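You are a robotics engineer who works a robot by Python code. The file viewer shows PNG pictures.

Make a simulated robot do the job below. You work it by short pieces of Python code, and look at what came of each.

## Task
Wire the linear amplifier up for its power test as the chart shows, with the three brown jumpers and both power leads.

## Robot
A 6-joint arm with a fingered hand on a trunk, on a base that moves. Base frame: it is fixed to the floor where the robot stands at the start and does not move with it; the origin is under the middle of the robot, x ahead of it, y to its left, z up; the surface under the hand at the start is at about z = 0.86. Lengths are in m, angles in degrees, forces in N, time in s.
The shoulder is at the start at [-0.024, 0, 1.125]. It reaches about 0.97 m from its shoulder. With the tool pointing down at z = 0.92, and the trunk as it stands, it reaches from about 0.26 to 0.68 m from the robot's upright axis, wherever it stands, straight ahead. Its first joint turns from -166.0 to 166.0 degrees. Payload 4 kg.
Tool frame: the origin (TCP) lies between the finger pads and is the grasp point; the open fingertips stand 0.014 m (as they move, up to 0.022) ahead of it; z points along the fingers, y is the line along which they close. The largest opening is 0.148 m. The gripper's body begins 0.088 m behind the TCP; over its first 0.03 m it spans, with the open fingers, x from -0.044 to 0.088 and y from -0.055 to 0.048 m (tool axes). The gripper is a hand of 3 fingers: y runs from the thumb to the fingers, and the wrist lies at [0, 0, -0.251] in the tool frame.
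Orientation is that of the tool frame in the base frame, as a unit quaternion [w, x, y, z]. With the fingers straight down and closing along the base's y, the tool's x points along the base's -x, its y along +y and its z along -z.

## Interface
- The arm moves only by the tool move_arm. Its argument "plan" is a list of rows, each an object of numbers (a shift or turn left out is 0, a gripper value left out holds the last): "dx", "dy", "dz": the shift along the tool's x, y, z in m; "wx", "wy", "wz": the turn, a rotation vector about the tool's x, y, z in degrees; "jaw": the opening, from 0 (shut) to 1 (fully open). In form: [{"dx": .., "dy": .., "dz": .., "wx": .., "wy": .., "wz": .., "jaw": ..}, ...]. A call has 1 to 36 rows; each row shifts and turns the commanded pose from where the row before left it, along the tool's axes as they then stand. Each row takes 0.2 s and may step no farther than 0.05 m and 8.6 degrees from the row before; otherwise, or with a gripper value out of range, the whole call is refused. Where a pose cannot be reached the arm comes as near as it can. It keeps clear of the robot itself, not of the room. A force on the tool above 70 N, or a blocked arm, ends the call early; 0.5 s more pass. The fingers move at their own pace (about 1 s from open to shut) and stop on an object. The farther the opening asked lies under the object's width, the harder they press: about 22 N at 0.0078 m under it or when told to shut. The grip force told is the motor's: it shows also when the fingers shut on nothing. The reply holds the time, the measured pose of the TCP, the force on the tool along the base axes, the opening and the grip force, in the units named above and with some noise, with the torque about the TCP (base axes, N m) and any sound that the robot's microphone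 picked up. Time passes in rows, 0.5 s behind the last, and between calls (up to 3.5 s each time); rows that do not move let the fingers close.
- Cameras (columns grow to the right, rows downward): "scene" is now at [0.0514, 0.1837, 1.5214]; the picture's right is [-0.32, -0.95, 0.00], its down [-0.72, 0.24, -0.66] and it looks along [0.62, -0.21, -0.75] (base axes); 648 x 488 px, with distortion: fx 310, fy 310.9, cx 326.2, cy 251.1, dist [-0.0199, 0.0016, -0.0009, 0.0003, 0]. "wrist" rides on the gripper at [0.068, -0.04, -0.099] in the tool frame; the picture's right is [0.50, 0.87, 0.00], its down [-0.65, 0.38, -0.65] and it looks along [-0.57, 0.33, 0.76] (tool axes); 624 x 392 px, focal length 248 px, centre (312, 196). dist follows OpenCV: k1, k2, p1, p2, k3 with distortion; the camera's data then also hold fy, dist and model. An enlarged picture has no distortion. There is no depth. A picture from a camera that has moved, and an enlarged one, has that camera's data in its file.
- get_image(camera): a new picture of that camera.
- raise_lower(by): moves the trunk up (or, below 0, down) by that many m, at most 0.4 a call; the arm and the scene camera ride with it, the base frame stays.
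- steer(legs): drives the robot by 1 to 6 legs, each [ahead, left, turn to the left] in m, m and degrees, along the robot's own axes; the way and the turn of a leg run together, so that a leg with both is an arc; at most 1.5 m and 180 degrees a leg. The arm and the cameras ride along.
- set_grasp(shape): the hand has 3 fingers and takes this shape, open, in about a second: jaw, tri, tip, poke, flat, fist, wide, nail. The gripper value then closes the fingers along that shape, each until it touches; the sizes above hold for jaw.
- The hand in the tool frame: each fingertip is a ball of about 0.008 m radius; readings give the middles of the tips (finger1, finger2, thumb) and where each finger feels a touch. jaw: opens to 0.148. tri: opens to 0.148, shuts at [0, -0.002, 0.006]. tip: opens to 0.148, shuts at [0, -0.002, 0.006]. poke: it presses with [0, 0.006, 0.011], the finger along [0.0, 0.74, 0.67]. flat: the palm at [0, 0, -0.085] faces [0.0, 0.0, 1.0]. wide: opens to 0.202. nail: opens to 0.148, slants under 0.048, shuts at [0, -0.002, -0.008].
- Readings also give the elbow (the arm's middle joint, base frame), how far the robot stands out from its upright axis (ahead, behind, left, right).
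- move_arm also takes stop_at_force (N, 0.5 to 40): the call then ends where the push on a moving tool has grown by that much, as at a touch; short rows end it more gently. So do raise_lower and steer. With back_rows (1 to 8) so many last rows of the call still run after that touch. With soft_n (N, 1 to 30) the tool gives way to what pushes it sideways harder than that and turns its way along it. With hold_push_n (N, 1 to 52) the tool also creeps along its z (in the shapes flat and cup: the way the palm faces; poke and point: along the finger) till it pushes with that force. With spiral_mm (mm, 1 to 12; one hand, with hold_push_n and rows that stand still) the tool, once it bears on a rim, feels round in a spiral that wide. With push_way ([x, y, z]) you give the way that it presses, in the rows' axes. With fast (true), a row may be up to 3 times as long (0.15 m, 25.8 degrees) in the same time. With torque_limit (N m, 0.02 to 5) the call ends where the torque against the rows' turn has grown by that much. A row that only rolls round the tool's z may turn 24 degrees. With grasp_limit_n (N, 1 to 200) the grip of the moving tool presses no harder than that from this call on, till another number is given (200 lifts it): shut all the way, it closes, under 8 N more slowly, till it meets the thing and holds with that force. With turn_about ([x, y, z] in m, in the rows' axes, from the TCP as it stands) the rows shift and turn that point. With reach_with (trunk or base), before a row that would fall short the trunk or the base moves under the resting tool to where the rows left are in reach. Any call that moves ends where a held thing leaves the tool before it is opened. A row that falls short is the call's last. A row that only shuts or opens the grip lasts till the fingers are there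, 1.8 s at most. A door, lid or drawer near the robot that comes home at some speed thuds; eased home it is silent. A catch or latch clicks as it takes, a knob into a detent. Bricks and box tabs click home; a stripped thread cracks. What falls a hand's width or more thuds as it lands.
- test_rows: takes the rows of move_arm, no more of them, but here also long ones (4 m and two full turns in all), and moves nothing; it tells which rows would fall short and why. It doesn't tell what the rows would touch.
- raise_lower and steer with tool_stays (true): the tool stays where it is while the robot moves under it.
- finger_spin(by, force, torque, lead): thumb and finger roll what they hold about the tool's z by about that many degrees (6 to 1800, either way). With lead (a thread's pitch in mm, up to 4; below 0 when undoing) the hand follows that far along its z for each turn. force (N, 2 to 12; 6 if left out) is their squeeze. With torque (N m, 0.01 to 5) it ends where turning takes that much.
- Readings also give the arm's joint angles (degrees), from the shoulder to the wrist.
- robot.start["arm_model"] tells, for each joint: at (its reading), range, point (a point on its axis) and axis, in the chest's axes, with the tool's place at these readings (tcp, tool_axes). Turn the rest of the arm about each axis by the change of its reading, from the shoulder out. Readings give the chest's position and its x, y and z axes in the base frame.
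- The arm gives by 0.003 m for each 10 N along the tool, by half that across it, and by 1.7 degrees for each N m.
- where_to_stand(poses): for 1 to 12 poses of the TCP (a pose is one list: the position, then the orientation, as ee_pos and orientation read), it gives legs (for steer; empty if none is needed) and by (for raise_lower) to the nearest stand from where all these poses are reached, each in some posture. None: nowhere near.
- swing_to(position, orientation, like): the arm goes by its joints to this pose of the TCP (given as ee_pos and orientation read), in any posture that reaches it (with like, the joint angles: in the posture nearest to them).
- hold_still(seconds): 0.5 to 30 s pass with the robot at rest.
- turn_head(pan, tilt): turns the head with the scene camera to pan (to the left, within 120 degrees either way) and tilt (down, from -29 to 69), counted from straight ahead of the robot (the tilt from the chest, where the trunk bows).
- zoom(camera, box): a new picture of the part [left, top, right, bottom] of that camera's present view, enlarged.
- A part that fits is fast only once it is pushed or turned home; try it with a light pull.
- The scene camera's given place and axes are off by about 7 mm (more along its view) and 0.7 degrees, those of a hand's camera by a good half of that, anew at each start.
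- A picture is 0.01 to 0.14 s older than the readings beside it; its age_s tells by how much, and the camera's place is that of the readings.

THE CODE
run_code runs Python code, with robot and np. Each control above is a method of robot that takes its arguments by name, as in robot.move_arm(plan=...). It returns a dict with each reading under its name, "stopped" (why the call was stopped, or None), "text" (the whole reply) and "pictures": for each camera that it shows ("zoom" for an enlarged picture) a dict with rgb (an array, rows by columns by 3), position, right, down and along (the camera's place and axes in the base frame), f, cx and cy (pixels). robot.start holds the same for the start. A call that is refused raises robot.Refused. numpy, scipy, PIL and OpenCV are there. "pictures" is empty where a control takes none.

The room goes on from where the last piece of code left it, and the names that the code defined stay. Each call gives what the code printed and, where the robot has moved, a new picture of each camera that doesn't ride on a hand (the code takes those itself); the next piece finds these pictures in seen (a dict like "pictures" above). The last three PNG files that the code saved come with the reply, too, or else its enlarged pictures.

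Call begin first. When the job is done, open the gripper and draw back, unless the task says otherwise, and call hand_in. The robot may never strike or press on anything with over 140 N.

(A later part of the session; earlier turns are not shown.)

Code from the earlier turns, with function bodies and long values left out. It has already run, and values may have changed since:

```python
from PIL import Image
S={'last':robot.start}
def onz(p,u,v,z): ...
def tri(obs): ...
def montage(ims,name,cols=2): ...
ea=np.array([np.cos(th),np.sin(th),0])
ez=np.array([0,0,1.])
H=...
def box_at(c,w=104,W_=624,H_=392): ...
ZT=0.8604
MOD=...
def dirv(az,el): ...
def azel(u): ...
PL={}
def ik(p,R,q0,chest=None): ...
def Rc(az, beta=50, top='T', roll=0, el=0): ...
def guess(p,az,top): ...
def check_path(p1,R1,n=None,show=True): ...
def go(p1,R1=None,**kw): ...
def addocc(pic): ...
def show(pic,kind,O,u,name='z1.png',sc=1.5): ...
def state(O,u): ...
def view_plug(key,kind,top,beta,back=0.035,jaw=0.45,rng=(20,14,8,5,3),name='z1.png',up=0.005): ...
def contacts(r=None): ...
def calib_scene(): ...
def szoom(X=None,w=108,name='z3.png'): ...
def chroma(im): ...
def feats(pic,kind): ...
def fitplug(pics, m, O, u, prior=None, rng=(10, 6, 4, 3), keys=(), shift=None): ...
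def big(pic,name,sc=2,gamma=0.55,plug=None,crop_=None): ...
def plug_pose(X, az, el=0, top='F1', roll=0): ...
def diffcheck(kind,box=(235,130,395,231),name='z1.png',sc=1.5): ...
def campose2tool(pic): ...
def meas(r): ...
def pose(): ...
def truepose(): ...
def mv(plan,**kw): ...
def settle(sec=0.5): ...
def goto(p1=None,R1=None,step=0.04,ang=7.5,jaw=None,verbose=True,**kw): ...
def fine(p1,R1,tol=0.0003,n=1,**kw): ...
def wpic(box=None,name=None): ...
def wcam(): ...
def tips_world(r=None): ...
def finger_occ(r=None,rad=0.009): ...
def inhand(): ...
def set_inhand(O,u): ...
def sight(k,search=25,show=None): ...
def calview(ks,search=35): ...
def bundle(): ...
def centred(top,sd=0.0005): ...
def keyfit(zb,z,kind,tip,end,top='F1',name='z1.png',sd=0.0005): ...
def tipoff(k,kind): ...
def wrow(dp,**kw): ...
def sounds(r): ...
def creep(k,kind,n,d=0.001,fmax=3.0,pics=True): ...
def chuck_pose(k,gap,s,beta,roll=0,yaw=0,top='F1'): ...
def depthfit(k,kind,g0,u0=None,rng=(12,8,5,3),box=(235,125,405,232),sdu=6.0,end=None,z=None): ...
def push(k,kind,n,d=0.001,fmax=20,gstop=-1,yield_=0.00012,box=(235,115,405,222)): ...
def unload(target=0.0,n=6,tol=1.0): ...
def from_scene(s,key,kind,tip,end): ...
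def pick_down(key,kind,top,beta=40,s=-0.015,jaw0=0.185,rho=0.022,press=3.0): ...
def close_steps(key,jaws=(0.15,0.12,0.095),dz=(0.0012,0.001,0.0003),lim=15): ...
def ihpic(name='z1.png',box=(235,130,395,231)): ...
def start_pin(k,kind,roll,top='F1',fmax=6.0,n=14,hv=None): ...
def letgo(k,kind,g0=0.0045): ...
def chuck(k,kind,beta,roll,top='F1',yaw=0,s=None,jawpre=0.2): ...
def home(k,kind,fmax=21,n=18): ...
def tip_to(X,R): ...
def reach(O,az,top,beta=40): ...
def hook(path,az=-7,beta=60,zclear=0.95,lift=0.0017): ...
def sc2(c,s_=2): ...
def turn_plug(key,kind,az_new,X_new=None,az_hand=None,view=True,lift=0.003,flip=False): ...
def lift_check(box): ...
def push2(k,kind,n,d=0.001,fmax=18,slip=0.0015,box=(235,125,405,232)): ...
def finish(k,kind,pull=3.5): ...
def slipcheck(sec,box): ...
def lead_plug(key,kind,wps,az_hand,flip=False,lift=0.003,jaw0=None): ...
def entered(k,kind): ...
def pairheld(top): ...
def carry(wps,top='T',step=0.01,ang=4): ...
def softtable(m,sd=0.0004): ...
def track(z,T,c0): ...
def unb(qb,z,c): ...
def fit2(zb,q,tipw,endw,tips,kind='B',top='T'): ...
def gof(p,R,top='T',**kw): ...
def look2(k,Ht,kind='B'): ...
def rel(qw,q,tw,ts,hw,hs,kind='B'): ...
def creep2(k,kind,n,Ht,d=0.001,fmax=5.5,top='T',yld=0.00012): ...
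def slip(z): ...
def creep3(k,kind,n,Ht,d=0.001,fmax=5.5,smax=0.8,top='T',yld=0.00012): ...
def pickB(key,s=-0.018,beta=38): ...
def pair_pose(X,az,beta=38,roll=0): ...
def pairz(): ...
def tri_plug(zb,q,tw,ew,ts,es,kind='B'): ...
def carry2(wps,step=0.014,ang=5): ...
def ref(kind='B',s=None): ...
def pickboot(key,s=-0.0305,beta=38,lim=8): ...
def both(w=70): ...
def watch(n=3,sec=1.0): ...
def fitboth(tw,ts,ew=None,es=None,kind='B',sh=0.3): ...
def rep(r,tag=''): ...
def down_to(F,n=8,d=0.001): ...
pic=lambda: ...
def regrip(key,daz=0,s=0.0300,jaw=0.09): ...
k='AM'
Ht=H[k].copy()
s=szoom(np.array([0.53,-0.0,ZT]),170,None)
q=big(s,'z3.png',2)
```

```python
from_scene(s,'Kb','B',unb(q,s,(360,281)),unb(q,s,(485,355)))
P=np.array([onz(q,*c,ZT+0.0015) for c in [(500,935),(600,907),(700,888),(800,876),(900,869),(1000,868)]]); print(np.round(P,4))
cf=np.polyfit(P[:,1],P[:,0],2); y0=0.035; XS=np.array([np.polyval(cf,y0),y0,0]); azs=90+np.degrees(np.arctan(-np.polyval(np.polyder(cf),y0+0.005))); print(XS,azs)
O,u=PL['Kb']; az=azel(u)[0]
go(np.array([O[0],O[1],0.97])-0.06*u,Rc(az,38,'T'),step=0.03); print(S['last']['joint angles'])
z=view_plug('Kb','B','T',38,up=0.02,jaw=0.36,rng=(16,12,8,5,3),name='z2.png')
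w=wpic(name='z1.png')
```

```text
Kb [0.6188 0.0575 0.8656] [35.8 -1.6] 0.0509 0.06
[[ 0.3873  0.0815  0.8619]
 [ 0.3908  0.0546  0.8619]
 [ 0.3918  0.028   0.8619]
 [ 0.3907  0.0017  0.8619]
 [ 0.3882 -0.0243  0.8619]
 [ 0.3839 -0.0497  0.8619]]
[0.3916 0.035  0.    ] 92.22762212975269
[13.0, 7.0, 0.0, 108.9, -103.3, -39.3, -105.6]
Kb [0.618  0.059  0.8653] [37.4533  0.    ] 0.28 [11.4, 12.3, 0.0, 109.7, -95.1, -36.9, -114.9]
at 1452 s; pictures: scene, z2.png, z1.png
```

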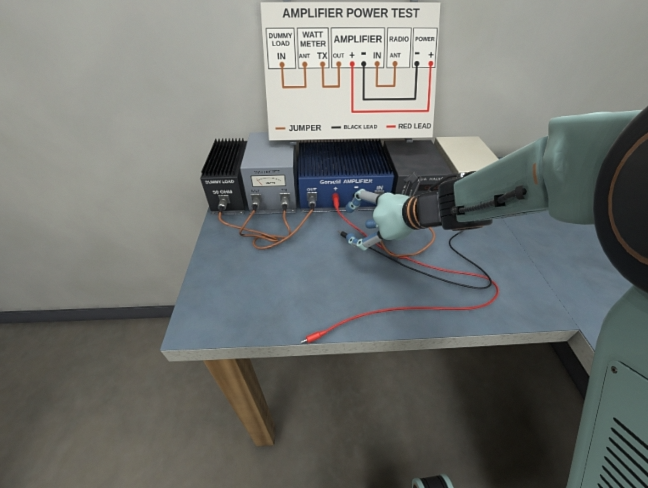

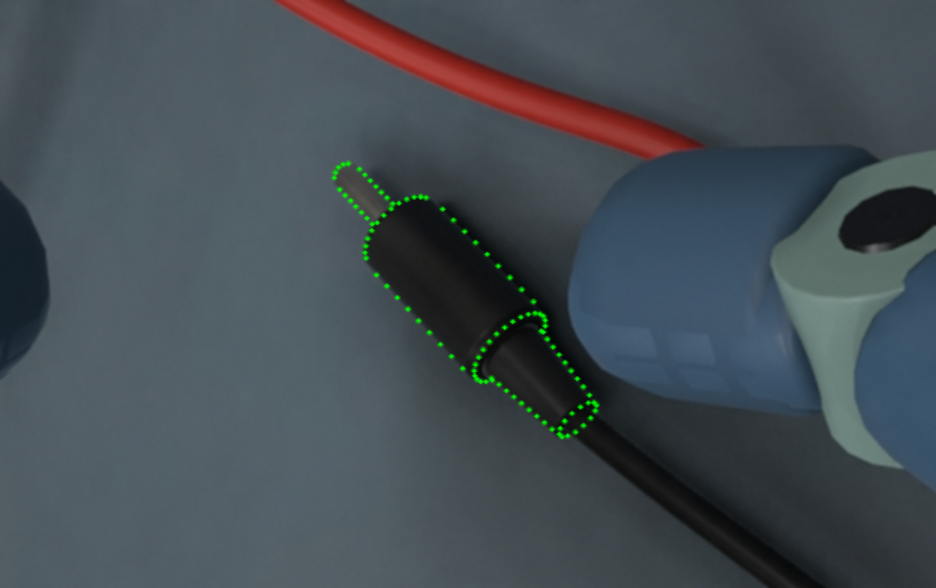

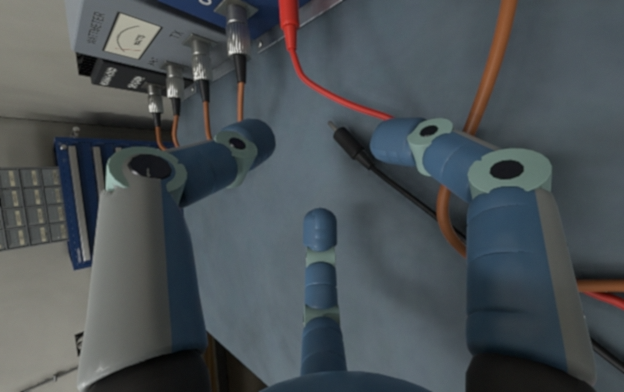

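```python
O,u=PL['Kb']; C=O-0.030*u; u2=dirv(29,0); PL['Kb']=(C+0.030*u2,u2)
pickboot('Kb',s=-0.0305,lim=6)
set_inhand(O,u)
r=gof(pose()[0]+[0,0,0.012],pose()[1],step=0.003); r=settle(); rep(r,'lifted'); assert pairheld('T')
Image.fromarray(pic()).save('z2.png')
PM_=np.array([0,0.0028,0.0048]); azp=106; azh=azp-8
XA=XS-0.007*dirv(azp,0)
ok=True
for X,az in [((0.555,0.06,ZT+0.024),38),((0.48,0.075,ZT+0.024),65),((0.42,0.05,ZT+0.026),88),(XA+[0,0,ZT+0.026],azh)]:
    p,R=pair_pose(X,az); assert check_path(p,R,show=False); r=gof(p,R,step=0.014,ang=5)
    if not pairheld('T'): ok=False; print('lost at',X); break
if ok:
    settle(); gof(*pair_pose(XA+[0,0,ZT+0.0170],azh),step=0.004); r=settle(); rep(r,'above')
both()
```

```text
w 0.0219 g 0.1 ['mean force: [0.86, 0.39, 2.81]', 'touch: [[0.0194, 0.016, 0.0112], [-0.0192, 0.0156, 0.0111], -]']
[[-32.2, -17.6, 3.4], [-32.7, 16.7, 3.8], [-15.1, 0.1, 26.0]]
w 0.0154 g 0.1 ['mean force: [-0.91, 0.44, 3.55]', 'touch: [[0.0155, 0.0149, 0.0113], [-0.0166, 0.0139, 0.0113], -]']
[[-31.6, -13.2, 2.9], [-31.5, 13.7, 4.0], [-17.4, 0.5, 22.0]]
w 0.0111 g 0.1 ['mean force: [-0.04, 0.25, 3.67]', 'touch: [[0.0152, 0.0138, 0.0106], [-0.0148, 0.0141, 0.0114], -]']
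[[-32.2, -11.2, 2.8], [-31.7, 12.4, 3.0], [-18.1, 0.5, 19.6]]
w 0.008 g 0.2 ['mean force: [-0.86, -0.89, 3.01]', 'touch: [[0.0106, 0.0111, 0.0104], [-0.0099, 0.0104, 0.0097], -]']
[[-29.2, -9.8, 3.6], [-29.9, 12.0, 3.4], [-18.7, 1.1, 15.9]]
w 0.0028 g 1.0 ['mean force: [-1.24, -1.18, 2.74]', 'touch: [[0.0053, 0.0054, 0.0075], [-0.0042, 0.005, 0.008], [-0.0002, -0.003, 0.0098]]']
[[-29.3, -9.7, 3.0], [-29.1, 11.0, 3.3], [-21.7, 0.1, 13.8]]
w 0.0038 g 5.1 ['mean force: [0.04, -0.52, 4.06]', 'touch: [[0.0034, 0.004, 0.0069], [-0.0037, 0.0041, 0.007], [0.0002, -0.003, 0.0093]]']
[[-29.4, -8.4, 3.4], [-30.4, 8.9, 4.2], [-23.9, -0.2, 12.6]]
5.1 0.0038 [[0.0085, 0.0029, 0.0061], [-0.0088, 0.0029, 0.0048], [0.0003, -0.0077, 0.0047]] [[0.0034, 0.004, 0.0069], [-0.0037, 0.0041, 0.007], [0.0002, -0.003, 0.0093]]
lifted 20.0 g 5.9 w 0.0024 F [0.05, 0.09, -0.05] [[8.5, 2.9, 6.1], [-8.8, 2.9, 4.8], [0.3, -6.2, 5.7]] [[2.9, 3.1, 7.6], [-4.2, 2.9, 6.8], None] 
Traceback (most recent call last):
  File "code186", line 10, in <module>
    p,R=pair_pose(X,az); assert check_path(p,R,show=False); r=gof(p,R,step=0.014,ang=5)
                                                              ~~~^^^^^^^^^^^^^^^^^^^^^^
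  File "code125", line 16, in gof
    assert pairheld(top),'lost the plug'
           ~~~~~~~~^^^^^
AssertionError: lost the plug
at 1477 s; pictures: scene, z2.png
```

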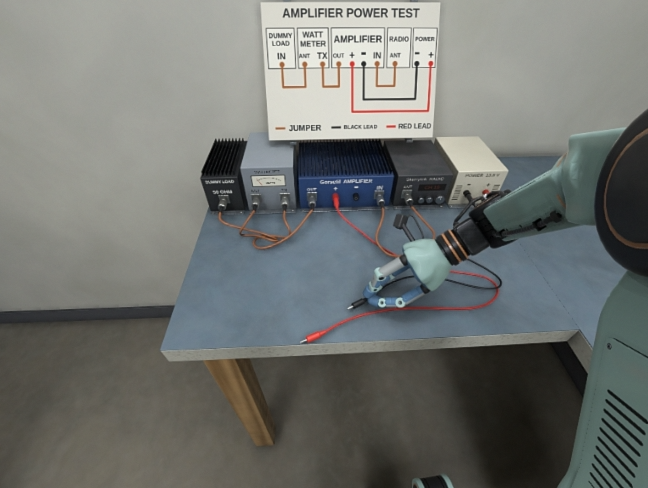

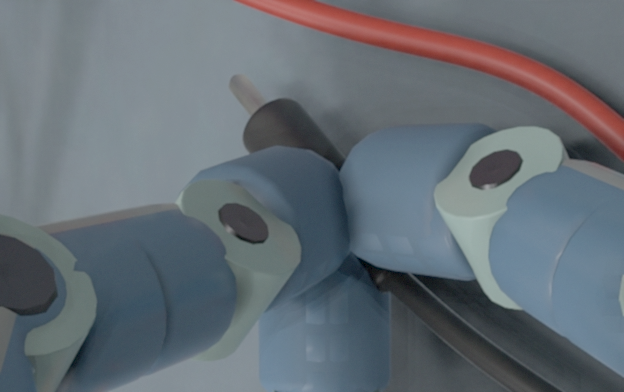

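```python
import inspect
r=mv([wrow([0,0,0.01],jaw=0.2),wrow([0,0,0.015],jaw=0.3),wrow([0,0,0.015])],grasp_limit_n=15)
r=go(pose()[0]+[0,0,0.05],step=0.02)
r=go([0.46,-0.12,1.06],Rc(88,38,'T'),step=0.03); print(r['joint angles'])
s=szoom(np.array([0.43,0.08,ZT]),150,None); q=big(s,'z3.png',2)
s2=szoom(np.array([0.55,-0.05,ZT]),330,None); q2=big(s2,'z2.png',2)
```

```text
[36.7, 23.6, 0.0, 69.5, -130.5, -108.5, -123.6]
at 1481 s; pictures: scene, z3.png, z2.png
```

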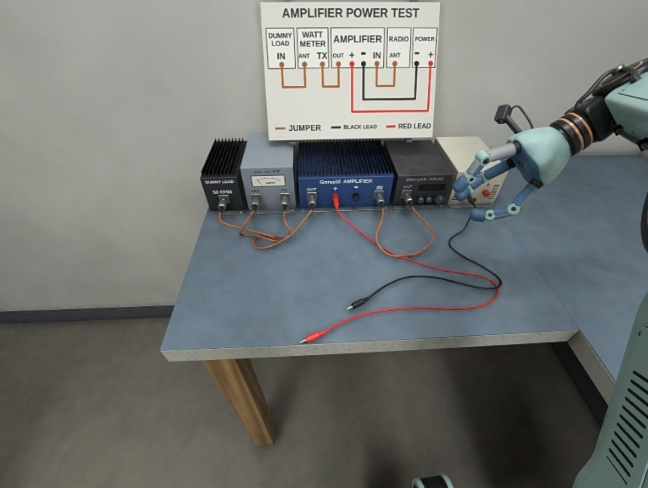

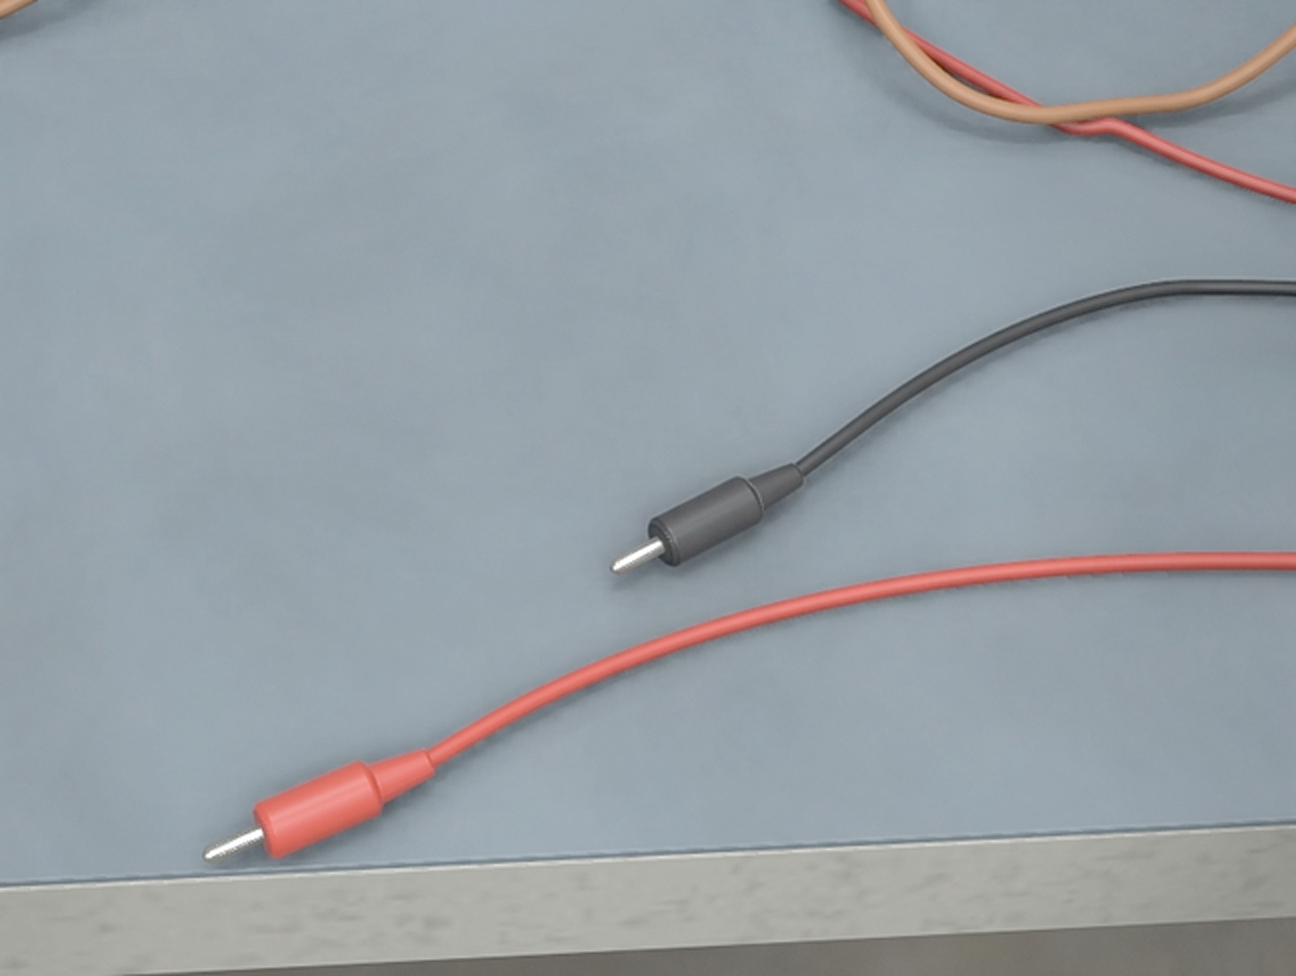

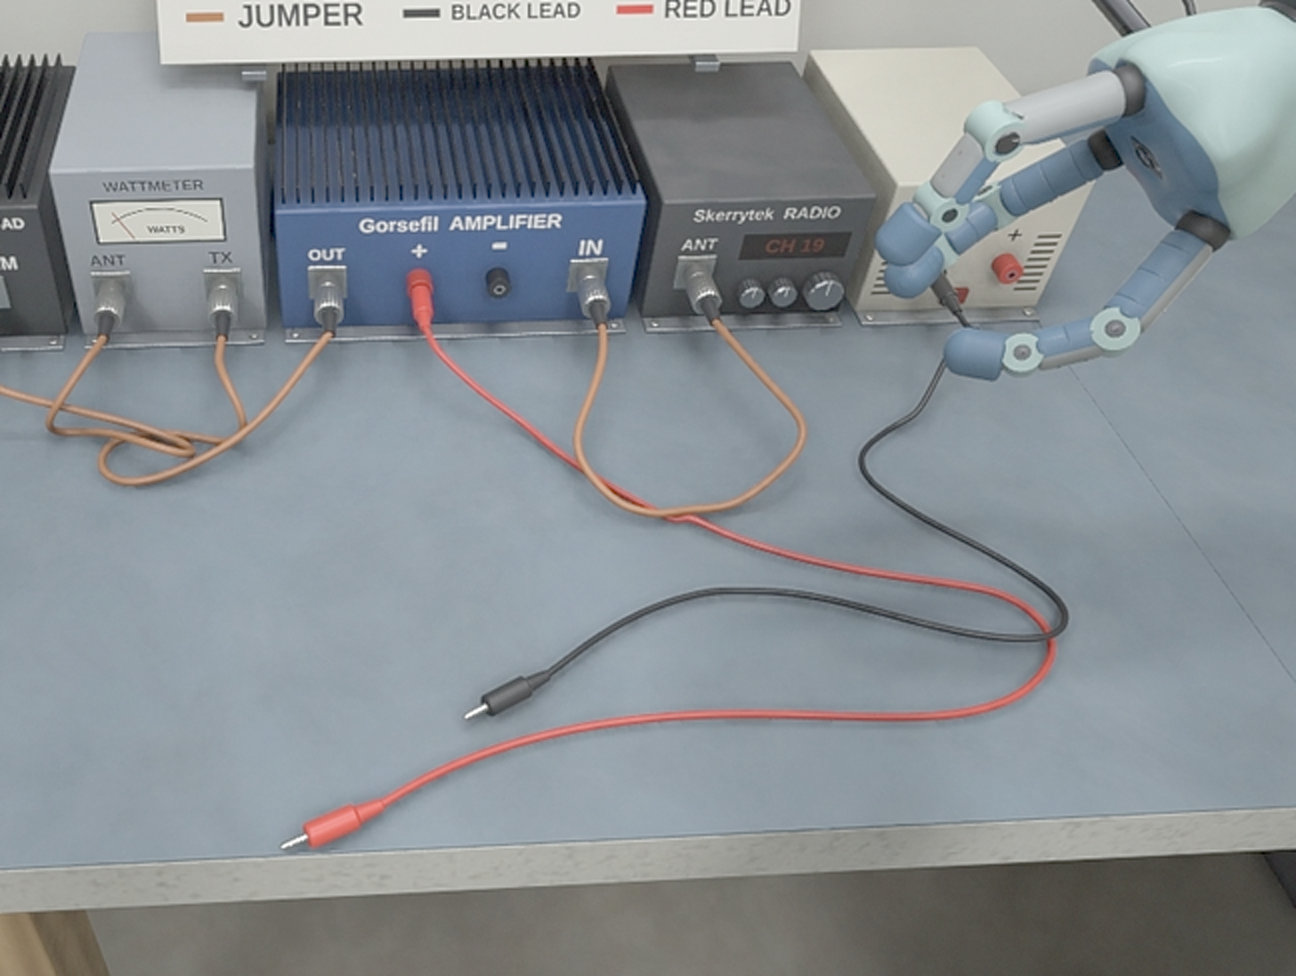

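```python
from_scene(s,'Kb','B',unb(q,s,(613,570)),unb(q,s,(801,472)))
def line(qq,pts,h=0.002):
    return [np.round(onz(qq,u,v,ZT+h)[:2],3).tolist() for u,v in pts]
print('Ra',line(q2,[(430,340),(450,365),(470,385),(500,410),(540,438),(580,465),(690,518),(850,570),(1000,592),(1050,640)]))
print('black',line(q2,[(550,672),(620,620),(720,591),(850,605),(1000,636),(1066,615),(960,540),(863,460),(920,405)]))
print('Rb',line(q2,[(385,803),(450,770),(550,735),(700,715),(900,716),(1000,700)]))
print('AO',line(q2,[(300,370),(245,430),(190,468),(130,483),(102,465)],0.006))
print('loop',line(q2,[(600,360),(578,440),(600,485),(660,513),(740,500),(802,430)],0.012))
print('edge',line(q2,[(0,872),(300,856),(700,836),(1290,808)],0))
print(PM_)
```

```text
Kb [0.4101 0.0819 0.8656] [110.7   0. ] 0.0521 0.11
Ra [[0.707, 0.048], [0.679, 0.04], [0.656, 0.032], [0.629, 0.019], [0.6, 0.001], [0.572, -0.016], [0.518, -0.066], [0.465, -0.14], [0.435, -0.214], [0.4, -0.223]]
black [[0.427, 0.044], [0.453, -0.002], [0.463, -0.063], [0.441, -0.129], [0.407, -0.198], [0.414, -0.241], [0.475, -0.213], [0.546, -0.188], [0.587, -0.248]]
Rb [[0.368, 0.142], [0.38, 0.108], [0.39, 0.055], [0.388, -0.022], [0.37, -0.121], [0.37, -0.176]]
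AO [[0.686, 0.139], [0.634, 0.18], [0.606, 0.216], [0.6, 0.252], [0.618, 0.268]]
loop [[0.655, -0.054], [0.584, -0.017], [0.544, -0.019], [0.516, -0.045], [0.518, -0.095], [0.568, -0.156]]
edge [[0.365, 0.319], [0.349, 0.185], [0.326, 0.001], [0.29, -0.281]]
[0.     0.0028 0.0048]
at 1481 s; pictures: none, as the robot has not moved
```

```python
def chain(wps,beta=38,q0=None):
    q=np.array(S['last']['joint angles'],float) if q0 is None else q0
    for x,y,h,az,rl in wps:
        p,R=pair_pose([x,y,ZT+h],az,beta,rl); q,e=ik(p,R,q); print((x,y,az),np.round(q),round(e,2))
chain([(0.44,-0.05,0.12,95,0),(0.42,0.053,0.01,110,0),(0.425,0.10,0.01,90,0),(0.45,0.15,0.01,65,0),(0.50,0.16,0.01,35,0),(0.53,0.11,0.01,5,0),(0.56,0.05,0.01,-15,0),(0.59,0.03,0.01,-25,0),(0.66,0.008,0.042,-6.5,15)])
```

```text
(0.44, -0.05, 95) [  29.   21.    0.   86. -134.  -98. -134.] 0.0
(0.42, 0.053, 110) [  15.   26.    0.   95. -137.  -86. -144.] 0.0
(0.425, 0.1, 90) [  13.   18.    0.  110. -122.  -71. -139.] 0.0
(0.45, 0.15, 65) [   5.   10.    0.  124.  -98.  -49. -136.] 0.0
(0.5, 0.16, 35) [  -7.    8.    0.  129.  -53.  -26. -150.] 0.0
(0.53, 0.11, 5) [ -15.    8.    0.  128.   26.  -22. -200.] 0.0
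(0.56, 0.05, -15) [ -15.   12.    0.  121.   62.  -29. -222.] 0.0
(0.59, 0.03, -25) [ -15.   17.    0.  113.   79.  -33. -232.] 0.0
(0.66, 0.008, -6.5) [   1.   18.    0.  105.  146.    9. -311.] 0.0
at 1481 s; pictures: none, as the robot has not moved
```

```python
qn=np.array([-10,15,0,115,0,-30,-170.])
def one(x,y,h,az,be,rl=0):
    p,R=pair_pose([x,y,ZT+h],az,be,rl); q,e=ik(p,R,qn); return np.round(q[[4,5,6]]).astype(int).tolist(),round(e,1)
for be in (22,28,33,38):
    print('beta',be)
    for az in (35,25,15,5,-5):
        print('  ',az,[one(0.57,0.02,0.01,az,be,rl)[0] for rl in (0,10)],[one(0.53,0.11,0.01,az,be,0)[0]])
    print('  AM',[one(0.67,0.007,0.042,-6.5,be,rl)[0] for rl in (0,10,15,25)])
    print('  PP',[one(0.627,-0.333,0.042,-7.2,be,rl)[0] for rl in (0,10,15,25)])
```

```text
beta 22
   35 [[-63, -56, -152], [-69, -58, -139]] [[-48, -53, -162]]
   25 [[-47, -51, -159], [-54, -54, -146]] [[-28, -51, -171]]
   15 [[-28, -48, -168], [-35, -50, -154]] [[-7, -50, -179]]
   5 [[-7, -47, -177], [-15, -48, -163]] [[14, -51, -188]]
   -5 [[15, -48, -187], [6, -48, -172]] [[33, -53, -196]]
  AM [[19, -33, -193], [8, -33, -175], [3, -34, -166], [-7, -36, -149]]
  PP [[-51, -39, -140], [-58, -42, -126], [-60, -44, -119], [-64, -49, -108]]
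beta 28
   35 [[-69, -48, -145], [-77, -52, -131]] [[-52, -44, -156]]
   25 [[-52, -43, -153], [-61, -46, -138]] [[-31, -40, -166]]
   15 [[-32, -38, -163], [-43, -41, -147]] [[-8, -39, -179]]
   5 [[-8, -36, -176], [-20, -38, -158]] [[16, -40, -191]]
   -5 [[17, -37, -190], [4, -37, -171]] [[38, -43, -201]]
  AM [[25, -23, -199], [6, -23, -173], [-3, -24, -161], [-18, -28, -140]]
  PP [[-63, -32, -128], [-70, -38, -114], [-73, -40, -107], [-76, -46, -97]]
beta 33
   35 [[-76, -43, -138], [-84, -48, -123]] [[-58, -37, -149]]
   25 [[-59, -36, -145], [-70, -41, -129]] [[-36, -32, -161]]
   15 [[-37, -30, -157], [-51, -34, -138]] [[-9, -30, -178]]
   5 [[-9, -27, -175], [-27, -30, -152]] [[20, -31, -194]]
   -5 [[21, -28, -194], [1, -28, -169]] [[44, -35, -207]]
  AM [[36, -15, -210], [3, -14, -171], [-12, -16, -152], [-32, -21, -126]]
  PP [[-77, -28, -114], [-83, -35, -101], [-85, -39, -96], [-86, -46, -87]]
beta 38
   35 [[-85, -38, -128], [-93, -45, -114]] [[-67, -30, -139]]
   25 [[-69, -30, -135], [-80, -37, -118]] [[-43, -24, -153]]
   15 [[-46, -22, -147], [-63, -29, -126]] [[-10, -20, -176]]
   5 [[-12, -18, -172], [-38, -22, -141]] [[26, -22, -200]]
   -5 [[27, -20, -200], [-3, -19, -166]] [[52, -28, -216]]
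  AM [[64, -9, -239], [-9, -6, -159], [-38, -9, -127], [-55, -17, -104]]
  PP [[-95, -26, -97], [-97, -35, -87], [-98, -39, -84], [-97, -47, -77]]
at 1481 s; pictures: none, as the robot has not moved
```

```python
r=go([0.49,-0.02,0.985],Rc(45,38,'T'),step=0.03,jaw=0.5); r=settle(); print(r['joint angles'])
zw=wpic(); qw=big(zw,'z1.png',2)
```

```text
[25.2, 2.2, 0.0, 114.5, -108.8, -57.0, -114.2]
at 1483 s; pictures: scene, z1.png
```

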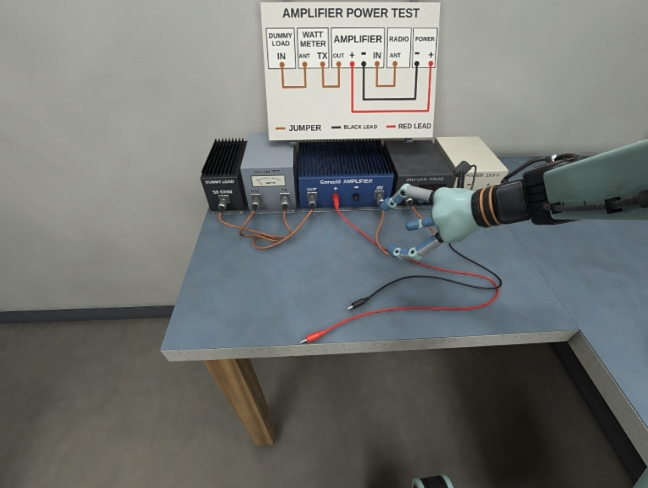

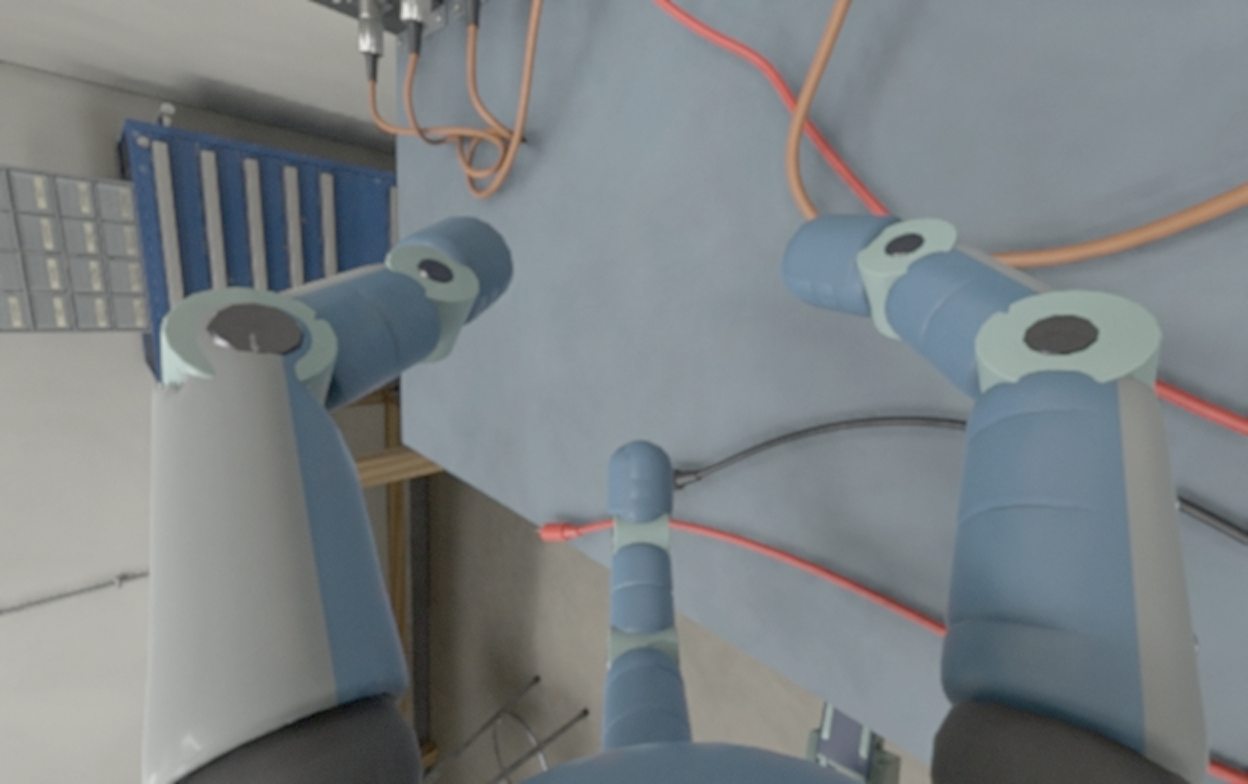

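```python
def curve3(pa,ptsa,pb,ptsb):
    P=np.array(ptsb,float); t=np.linspace(0,len(P)-1,200); D=np.stack([np.interp(t,np.arange(len(P)),P[:,i]) for i in (0,1)],1)
    for u,v in ptsa:
        best=min((tri([(pa,u,v),(pb,a,b)]) for a,b in D),key=lambda x:sum(x[1])); print((u,v),np.round(best[0][:2],3),'h',round((best[0][2]-ZT)*1000,1),'miss',round(sum(best[1])*1000,1))
curve3(qw,[(660,2),(700,30),(740,50),(765,68),(790,100),(830,155),(880,210)],q2,[(425,325),(430,340),(450,365),(470,385),(500,410),(540,438),(580,465),(640,498),(690,518)])
print()
curve3(qw,[(842,2),(820,60),(797,120),(793,170),(810,212),(1010,260),(1120,240),(1240,195)],q2,[(603,340),(598,375),(582,415),(578,440),(586,468),(605,490),(635,508),(670,514),(740,500),(785,465),(802,430)])
```

```text
(660, 2) [0.641 0.05 ] h 32.8 miss 0.1
(700, 30) [0.629 0.036] h 21.8 miss 0.3
(740, 50) [0.62  0.023] h 11.3 miss 0.2
(765, 68) [0.61  0.013] h 7.2 miss 0.1
(790, 100) [0.594 0.001] h 5.8 miss 0.2
(830, 155) [ 0.568 -0.016] h 5.1 miss 0.1
(880, 210) [ 0.543 -0.036] h 5.2 miss 0.4

(842, 2) [ 0.605 -0.031] h 37.3 miss 0.1
(820, 60) [ 0.592 -0.022] h 32.1 miss 0.3
(797, 120) [ 0.575 -0.014] h 31.2 miss 0.2
(793, 170) [ 0.559 -0.01 ] h 26.2 miss 0.2
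(810, 212) [ 0.544 -0.014] h 18.8 miss 0.4
(1010, 260) [ 0.519 -0.078] h 9.4 miss 0.5
(1120, 240) [ 0.522 -0.103] h 13.7 miss 0.3
(1240, 195) [ 0.529 -0.123] h 23.8 miss 0.3
at 1483 s; pictures: none, as the robot has not moved
```

```python
chain([(0.44,-0.0,0.08,80,0),(0.421,0.053,0.01,110,0),(0.44,0.07,0.01,85,0),(0.47,0.07,0.01,55,0),(0.49,0.04,0.01,32,0),(0.485,-0.01,0.01,22,0),(0.507,-0.075,0.024,15,0),(0.507,-0.075,0.024,8,0)])
r=go([0.44,0.02,0.97],Rc(100,38,'T'),step=0.03,jaw=0.4)
z=view_plug('Kb','B','T',38,up=0.008,jaw=0.4,rng=(16,12,8,5,3),name='z2.png')
```

```text
(0.44, -0.0, 80) [  26.   14.    0.  105. -124.  -80. -132.] 0.0
(0.421, 0.053, 110) [  15.   26.    0.   95. -137.  -86. -144.] 0.0
(0.44, 0.07, 85) [  17.   19.    0.  109. -121.  -71. -138.] 0.0
(0.47, 0.07, 55) [  14.   11.    0.  124.  -96.  -51. -136.] 0.0
(0.49, 0.04, 32) [  11.    6.    0.  131.  -71.  -37. -141.] 0.0
(0.485, -0.01, 22) [  15.    5.    0.  134.  -63.  -35. -144.] 0.0
(0.507, -0.075, 15) [  21.    6.    0.  129.  -67.  -33. -137.] 0.0
(0.507, -0.075, 8) [  18.    5.    0.  131.  -54.  -28. -143.] 0.0
Kb [0.4093 0.0816 0.8658] [110.4619   1.0511] 0.23 [16.4, 24.4, 0.0, 91.2, -138.2, -91.4, -141.5]
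at 1487 s; pictures: scene, z2.png
```

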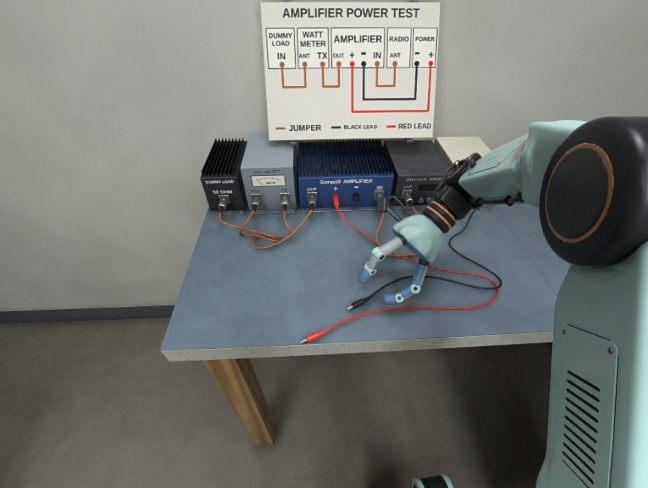

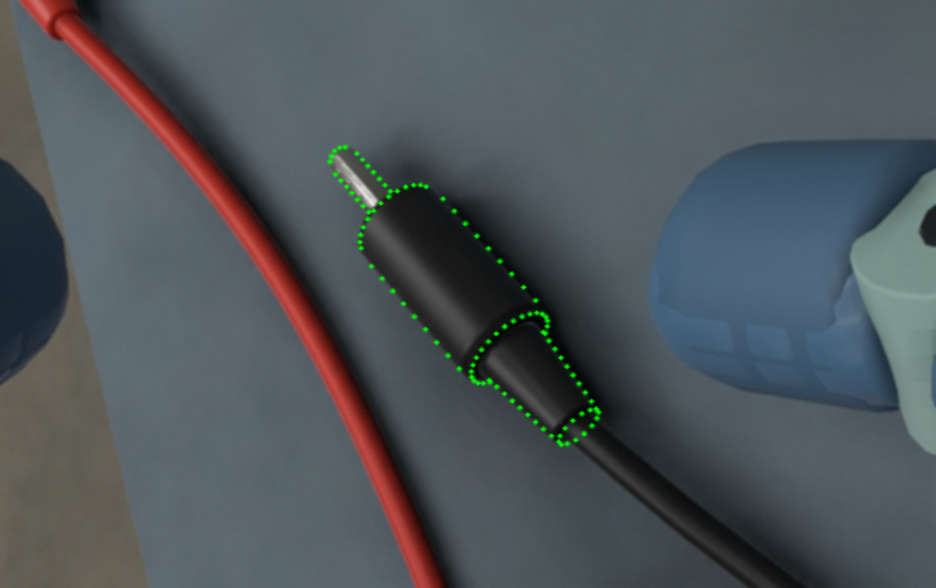

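```python
pickboot('Kb',s=-0.0305,lim=8)
def pairpos():
    p,R=pose(); return p+R@PM_
def drag(wps,h,step=0.012,ang=6,beta=38):
    for x,y,az in wps:
        p,R=pair_pose([x,y,h],az,beta); assert check_path(p,R,show=False)
        for i in range(4):
            r=goto(p,R,step=step,ang=ang,verbose=False)
            if not r['stopped']: break
            print('stop',r['stopped'][:60]); 
            if 'left the tool' not in r['stopped']: return False
            r=settle()
            if not pairheld('T'): rep(r,'lost'); return False
        rep(r,str((x,y,az)))
    return True
X0=pairpos(); print(X0,X0[2]-ZT); rep(S['last'])
r=mv([wrow([0,0,0.002]),wrow([0,0,0.0015]),{},{}]); rep(r,'up'); hd=pairpos()[2]; im0=pic()
ok=drag([(0.44,0.07,85),(0.47,0.065,55),(0.485,0.035,30),(0.48,-0.005,15)],hd)
montage([im0,pic()],'m1.png')
```

```text
w 0.022 g 0.1 ['mean force: [-0.94, -0.35, 4.37]', 'touch: [[0.0192, 0.0157, 0.011], [-0.0181, 0.0159, 0.0106], -]']
[[-32.3, -15.7, 4.2], [-32.5, 15.7, 3.8], [-14.5, 0.4, 25.2]]
w 0.0153 g 0.0 ['mean force: [-0.23, 0.33, 0.56]', 'touch: [[0.0148, 0.0138, 0.0111], [-0.0154, 0.0143, 0.0104], -]']
[[-31.2, -13.2, 2.7], [-30.9, 13.1, 2.9], [-14.8, 0.5, 19.4]]
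w 0.0124 g 0.2 ['mean force: [0.07, 0.91, 4.41]', 'touch: [[0.0152, 0.0133, 0.0107], [-0.0144, 0.0132, 0.0103], -]']
[[-30.4, -12.1, 2.7], [-30.5, 11.7, 3.4], [-17.7, 0.8, 19.3]]
w 0.0102 g 0.0 ['mean force: [0.04, -0.05, 0.8]', 'touch: [[0.011, 0.01, 0.0091], [-0.0085, 0.0101, 0.0101], -]']
[[-29.8, -10.5, 3.6], [-29.9, 9.7, 3.2], [-19.1, -0.6, 15.8]]
w 0.0067 g 6.0 ['mean force: [-0.22, -0.34, 0.16]', 'touch: [[0.0033, 0.002, 0.006], [-0.0039, 0.0013, 0.0048], -]']
[[-28.8, -9.3, 3.3], [-29.2, 8.4, 5.1], [-23.1, 0.5, 12.9]]
w 0.0053 g 8.0 ['mean force: [-0.02, -2.02, 2.55]', 'touch: [[0.0031, 0.0023, 0.0062], [-0.003, 0.0012, 0.0053], -]']
[[-29.7, -7.9, 2.6], [-29.5, 8.3, 3.7], [-24.4, 0.1, 11.7]]
8.4 0.0056 [[0.0078, 0.0034, 0.0055], [-0.0084, 0.0023, 0.0049], [0.0007, -0.008, 0.0043]] [[0.003, 0.0008, 0.0054], [-0.0022, 0.0014, 0.0063], None]
[0.4195 0.0545 0.8673] 0.0069203454099384665
 7.3 g 8.4 w 0.0056 F [0.01, -2.29, 5.08] [[7.8, 3.4, 5.5], [-8.4, 2.3, 4.9], [0.7, -8.0, 4.3]] [[3.0, 0.8, 5.4], [-2.2, 1.4, 6.3], None] 
up 10.2 g 7.4 w 0.0045 F [0.18, 0.78, 0.19] [[9.4, 2.3, 5.0], [-8.4, 2.3, 4.9], [0.2, -7.5, 4.2]] [[4.2, 2.1, 5.7], [-3.2, 0.8, 6.2], None] stopped in row 4: the held thing left the tool; the commanded pose is now the measured one
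(0.44, 0.07, 85) 10.3 g 7.9 w 0.0045 F None [[8.1, 1.8, 5.2], [-8.4, 2.3, 4.9], [0.2, -7.5, 4.2]] [[2.5, 1.9, 5.9], [-2.7, 0.5, 6.0], None] 
(0.47, 0.065, 55) 9.3 g 5.0 w 0.0002 F None [[6.8, 3.2, 6.5], [-8.1, 2.3, 5.7], [-0.4, -6.8, 5.2]] [None, [-4.1, 2.8, 10.4], None] 
(0.485, 0.035, 30) 9.6 g 8.3 w 0.0002 F None [[5.1, 3.5, 6.0], [-7.5, 0.5, 5.6], [-0.4, -6.8, 5.2]] [] 
(0.48, -0.005, 15) 9.4 g 8.0 w 0.0002 F None [[4.7, 3.4, 6.1], [-8.2, 1.9, 5.7], [-0.4, -6.8, 5.2]] []
at 1514 s; pictures: scene, m1.png
```

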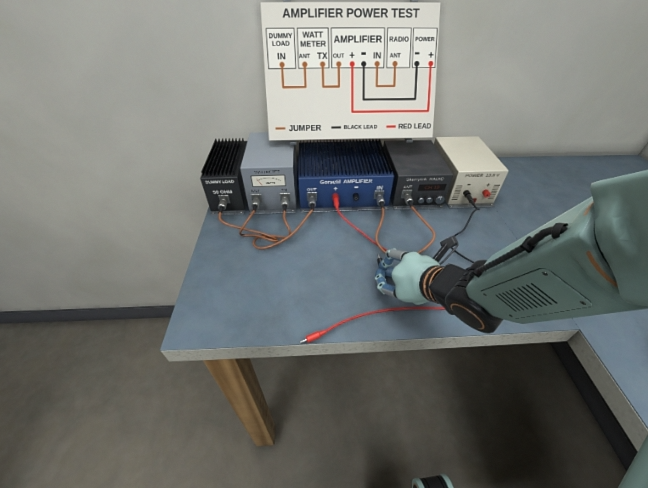

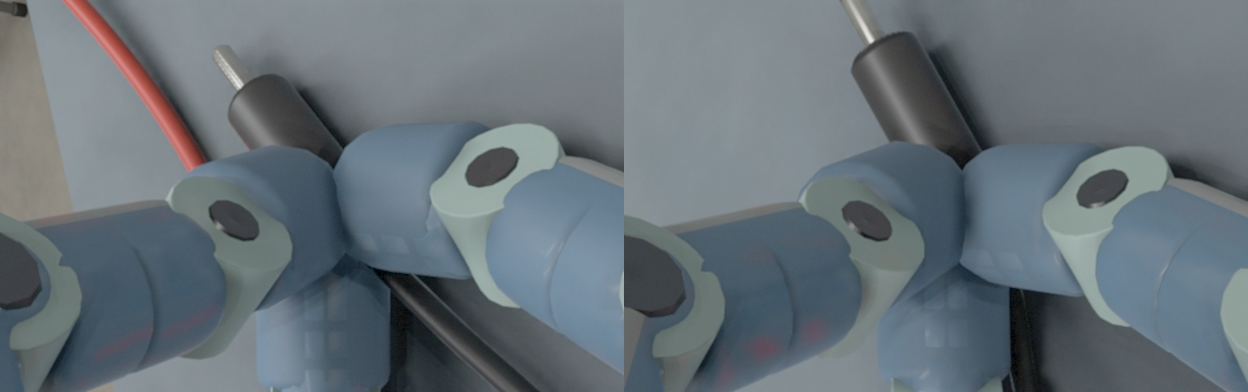

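```python
both(70)
r=mv([wrow([0,0,0.001],jaw=0.1),wrow([0,0,0.004],jaw=0.18),wrow([0,0,0.01],jaw=0.3),wrow([0,0,0.015],jaw=0.4),{}],grasp_limit_n=15)
r=settle(); zw=wpic(); qw=big(zw,'z2.png',2)
```

```text
at 1516 s; pictures: scene, z1.png, z3.png, z2.png
```

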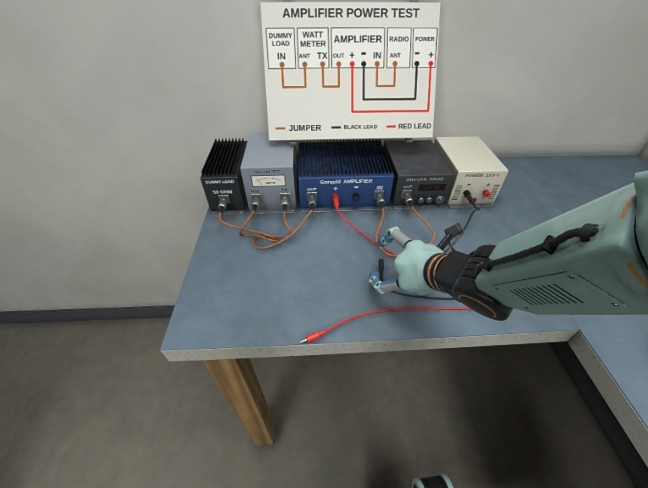

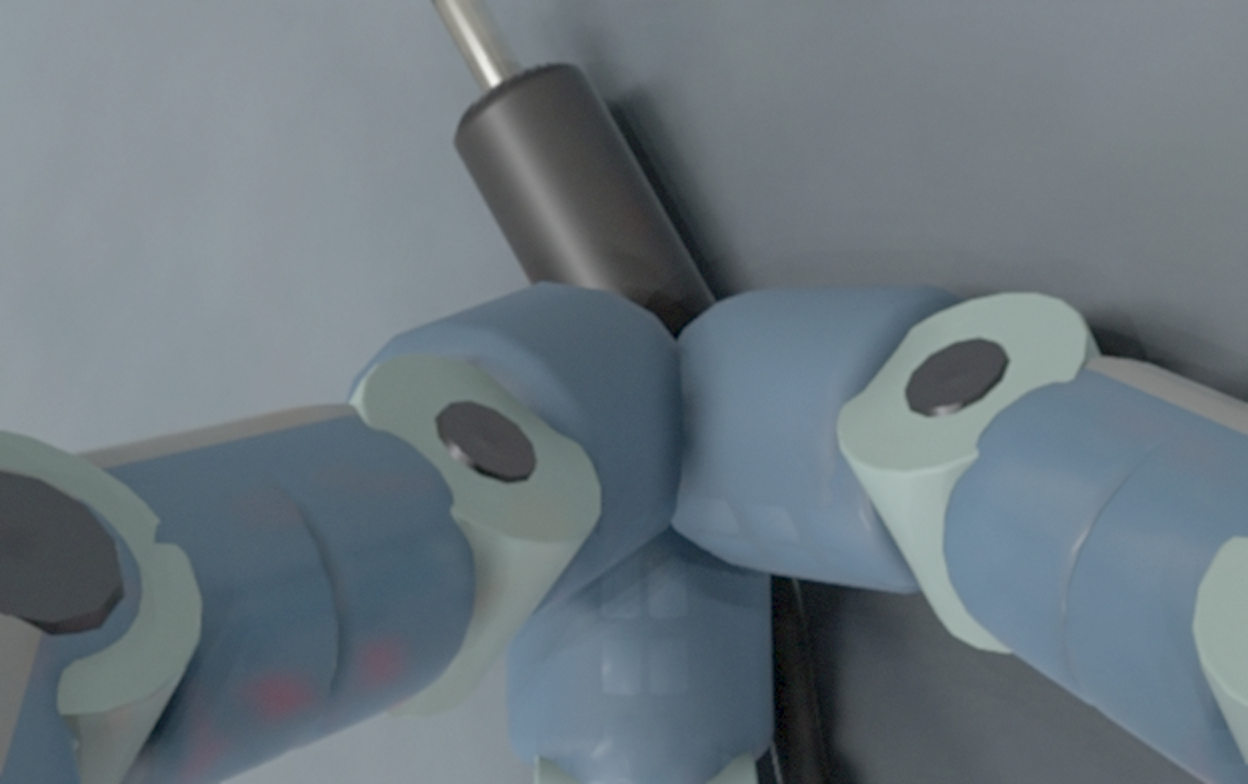

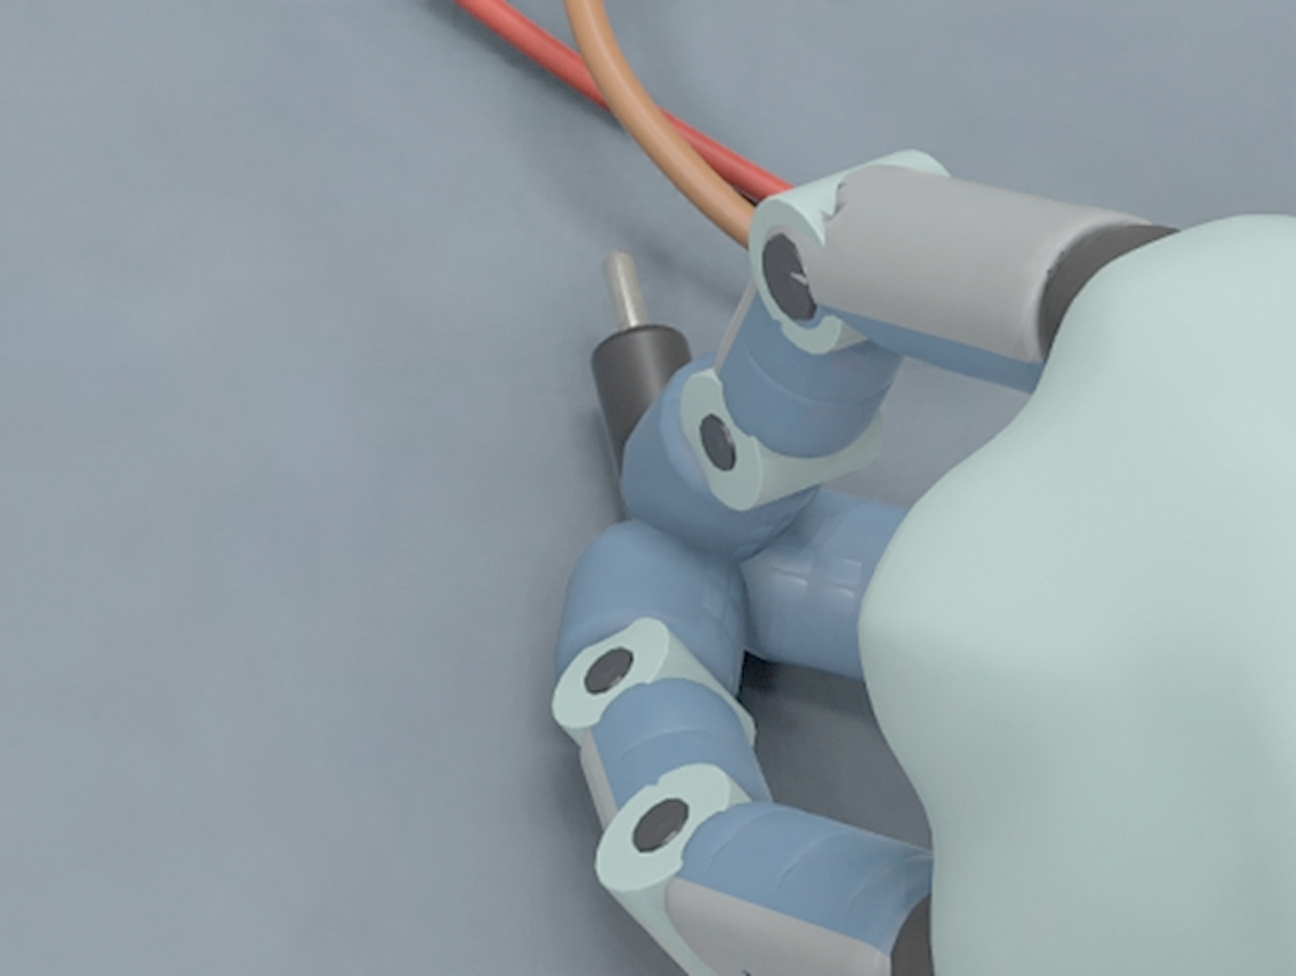

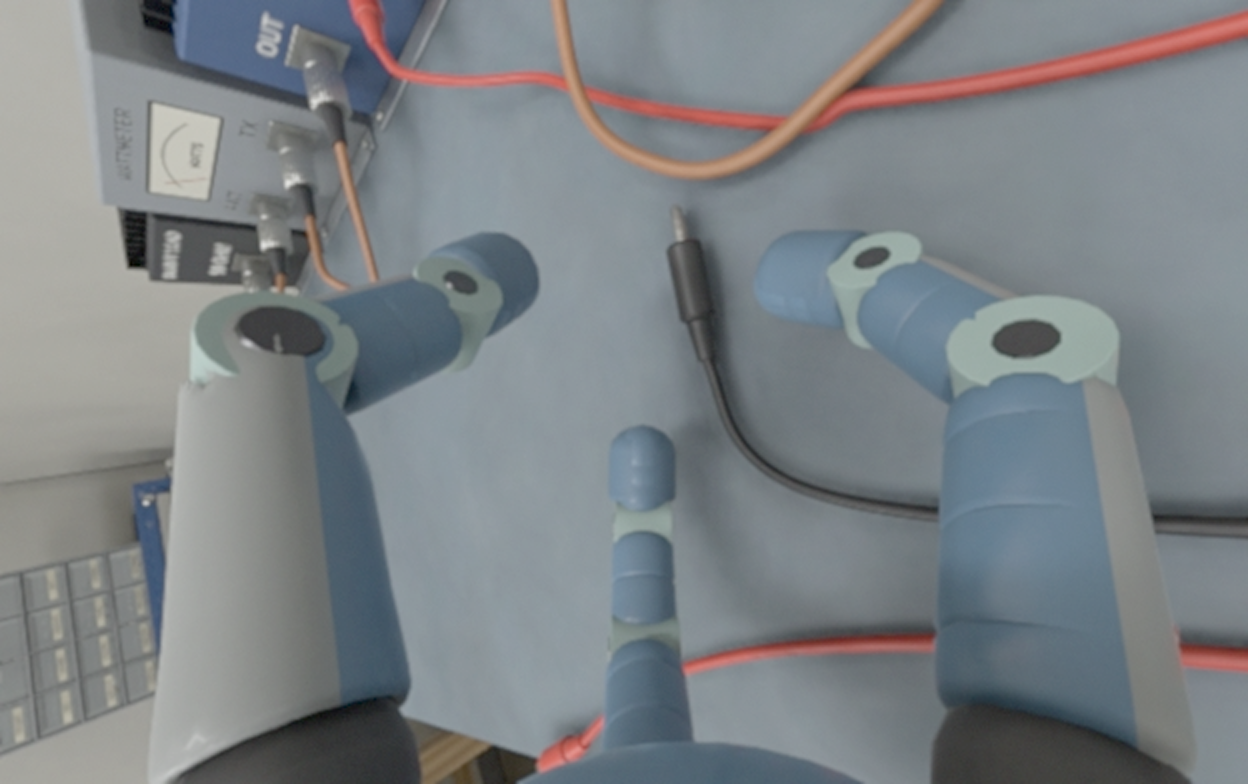

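```python
m=MOD['B']
z=addocc(wpic(box_at(unb(qw,zw,(692,280)),170)))
T_=onz(qw,678,209,ZT+0.0061); E_=onz(qw,705,360,ZT+0.0061); u=(T_-E_)/np.linalg.norm(T_-E_); O=T_-0.013*u; print(O,azel(u),np.linalg.norm(T_-E_))
O,u,e=fitplug([z],m,O,u,softtable(m),rng=(12,8,5,3)); print(O,azel(u),e); PL['Kb']=(O,u); show(z,'B',O,u,'z2.png')
curve3(qw,[(580,100),(620,148),(690,170),(750,157),(800,122),(850,75),(900,30)],q2,[(603,340),(598,375),(582,415),(578,440),(586,468),(605,490),(635,508),(670,514),(740,500),(785,465),(802,430)])
print([np.round(onz(qw,a,b,ZT+0.002)[:2],3).tolist() for a,b in [(620,102),(700,118),(770,123),(850,102),(950,88),(1100,60),(1240,25)]])
print([np.round(onz(qw,a,b,ZT+0.002)[:2],3).tolist() for a,b in [(720,400),(750,455),(820,495),(930,513),(1200,525)]])
chain([(0.48,-0.01,0.01,az,0) for az in (5,0,-5,-10,-15)]+[(0.507,-0.06,0.02,az,0) for az in (10,0,-10)])
```

```text
[ 0.5149 -0.0085  0.8665] [-18.0588   0.    ] 0.04906892734897273
[ 0.5161 -0.008   0.8657] [-16.5637   0.8957] 0.23872914985782756
(580, 100) [ 0.455 -0.073] h 127.4 miss 0.2
(620, 148) [ 0.454 -0.072] h 125.5 miss 0.0
(690, 170) [ 0.528 -0.026] h 14.5 miss 0.0
(750, 157) [ 0.52  -0.041] h 11.3 miss 0.2
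(800, 122) [ 0.459 -0.074] h 110.8 miss 0.2
(850, 75) [ 0.463 -0.077] h 104.6 miss 0.1
(900, 30) [ 0.514 -0.081] h 16.0 miss 0.1
[[0.578, -0.009], [0.548, -0.031], [0.529, -0.047], [0.517, -0.065], [0.503, -0.082], [0.488, -0.102], [0.479, -0.116]]
[[0.468, 0.007], [0.448, 0.005], [0.43, -0.01], [0.418, -0.033], [0.403, -0.075]]
(0.48, -0.01, 5) [   5.    2.    0.  139.  -21.  -26. -167.] 0.0
(0.48, -0.01, 0) [   2.    1.    0.  140.   -4.  -25. -177.] 0.0
(0.48, -0.01, -5) [  -1.    1.    0.  139.   12.  -25. -187.] 0.0
(0.48, -0.01, -10) [  -5.    2.    0.  139.   28.  -27. -197.] 0.0
(0.48, -0.01, -15) [  -8.    2.    0.  138.   41.  -29. -205.] 0.0
(0.507, -0.06, 10) [  17.    5.    0.  132.  -53.  -29. -144.] 0.0
(0.507, -0.06, 0) [  11.    3.    0.  134.  -26.  -23. -161.] 0.0
(0.507, -0.06, -10) [   5.    3.    0.  134.   10.  -21. -186.] 0.0
at 1516 s; pictures: z2.png
```

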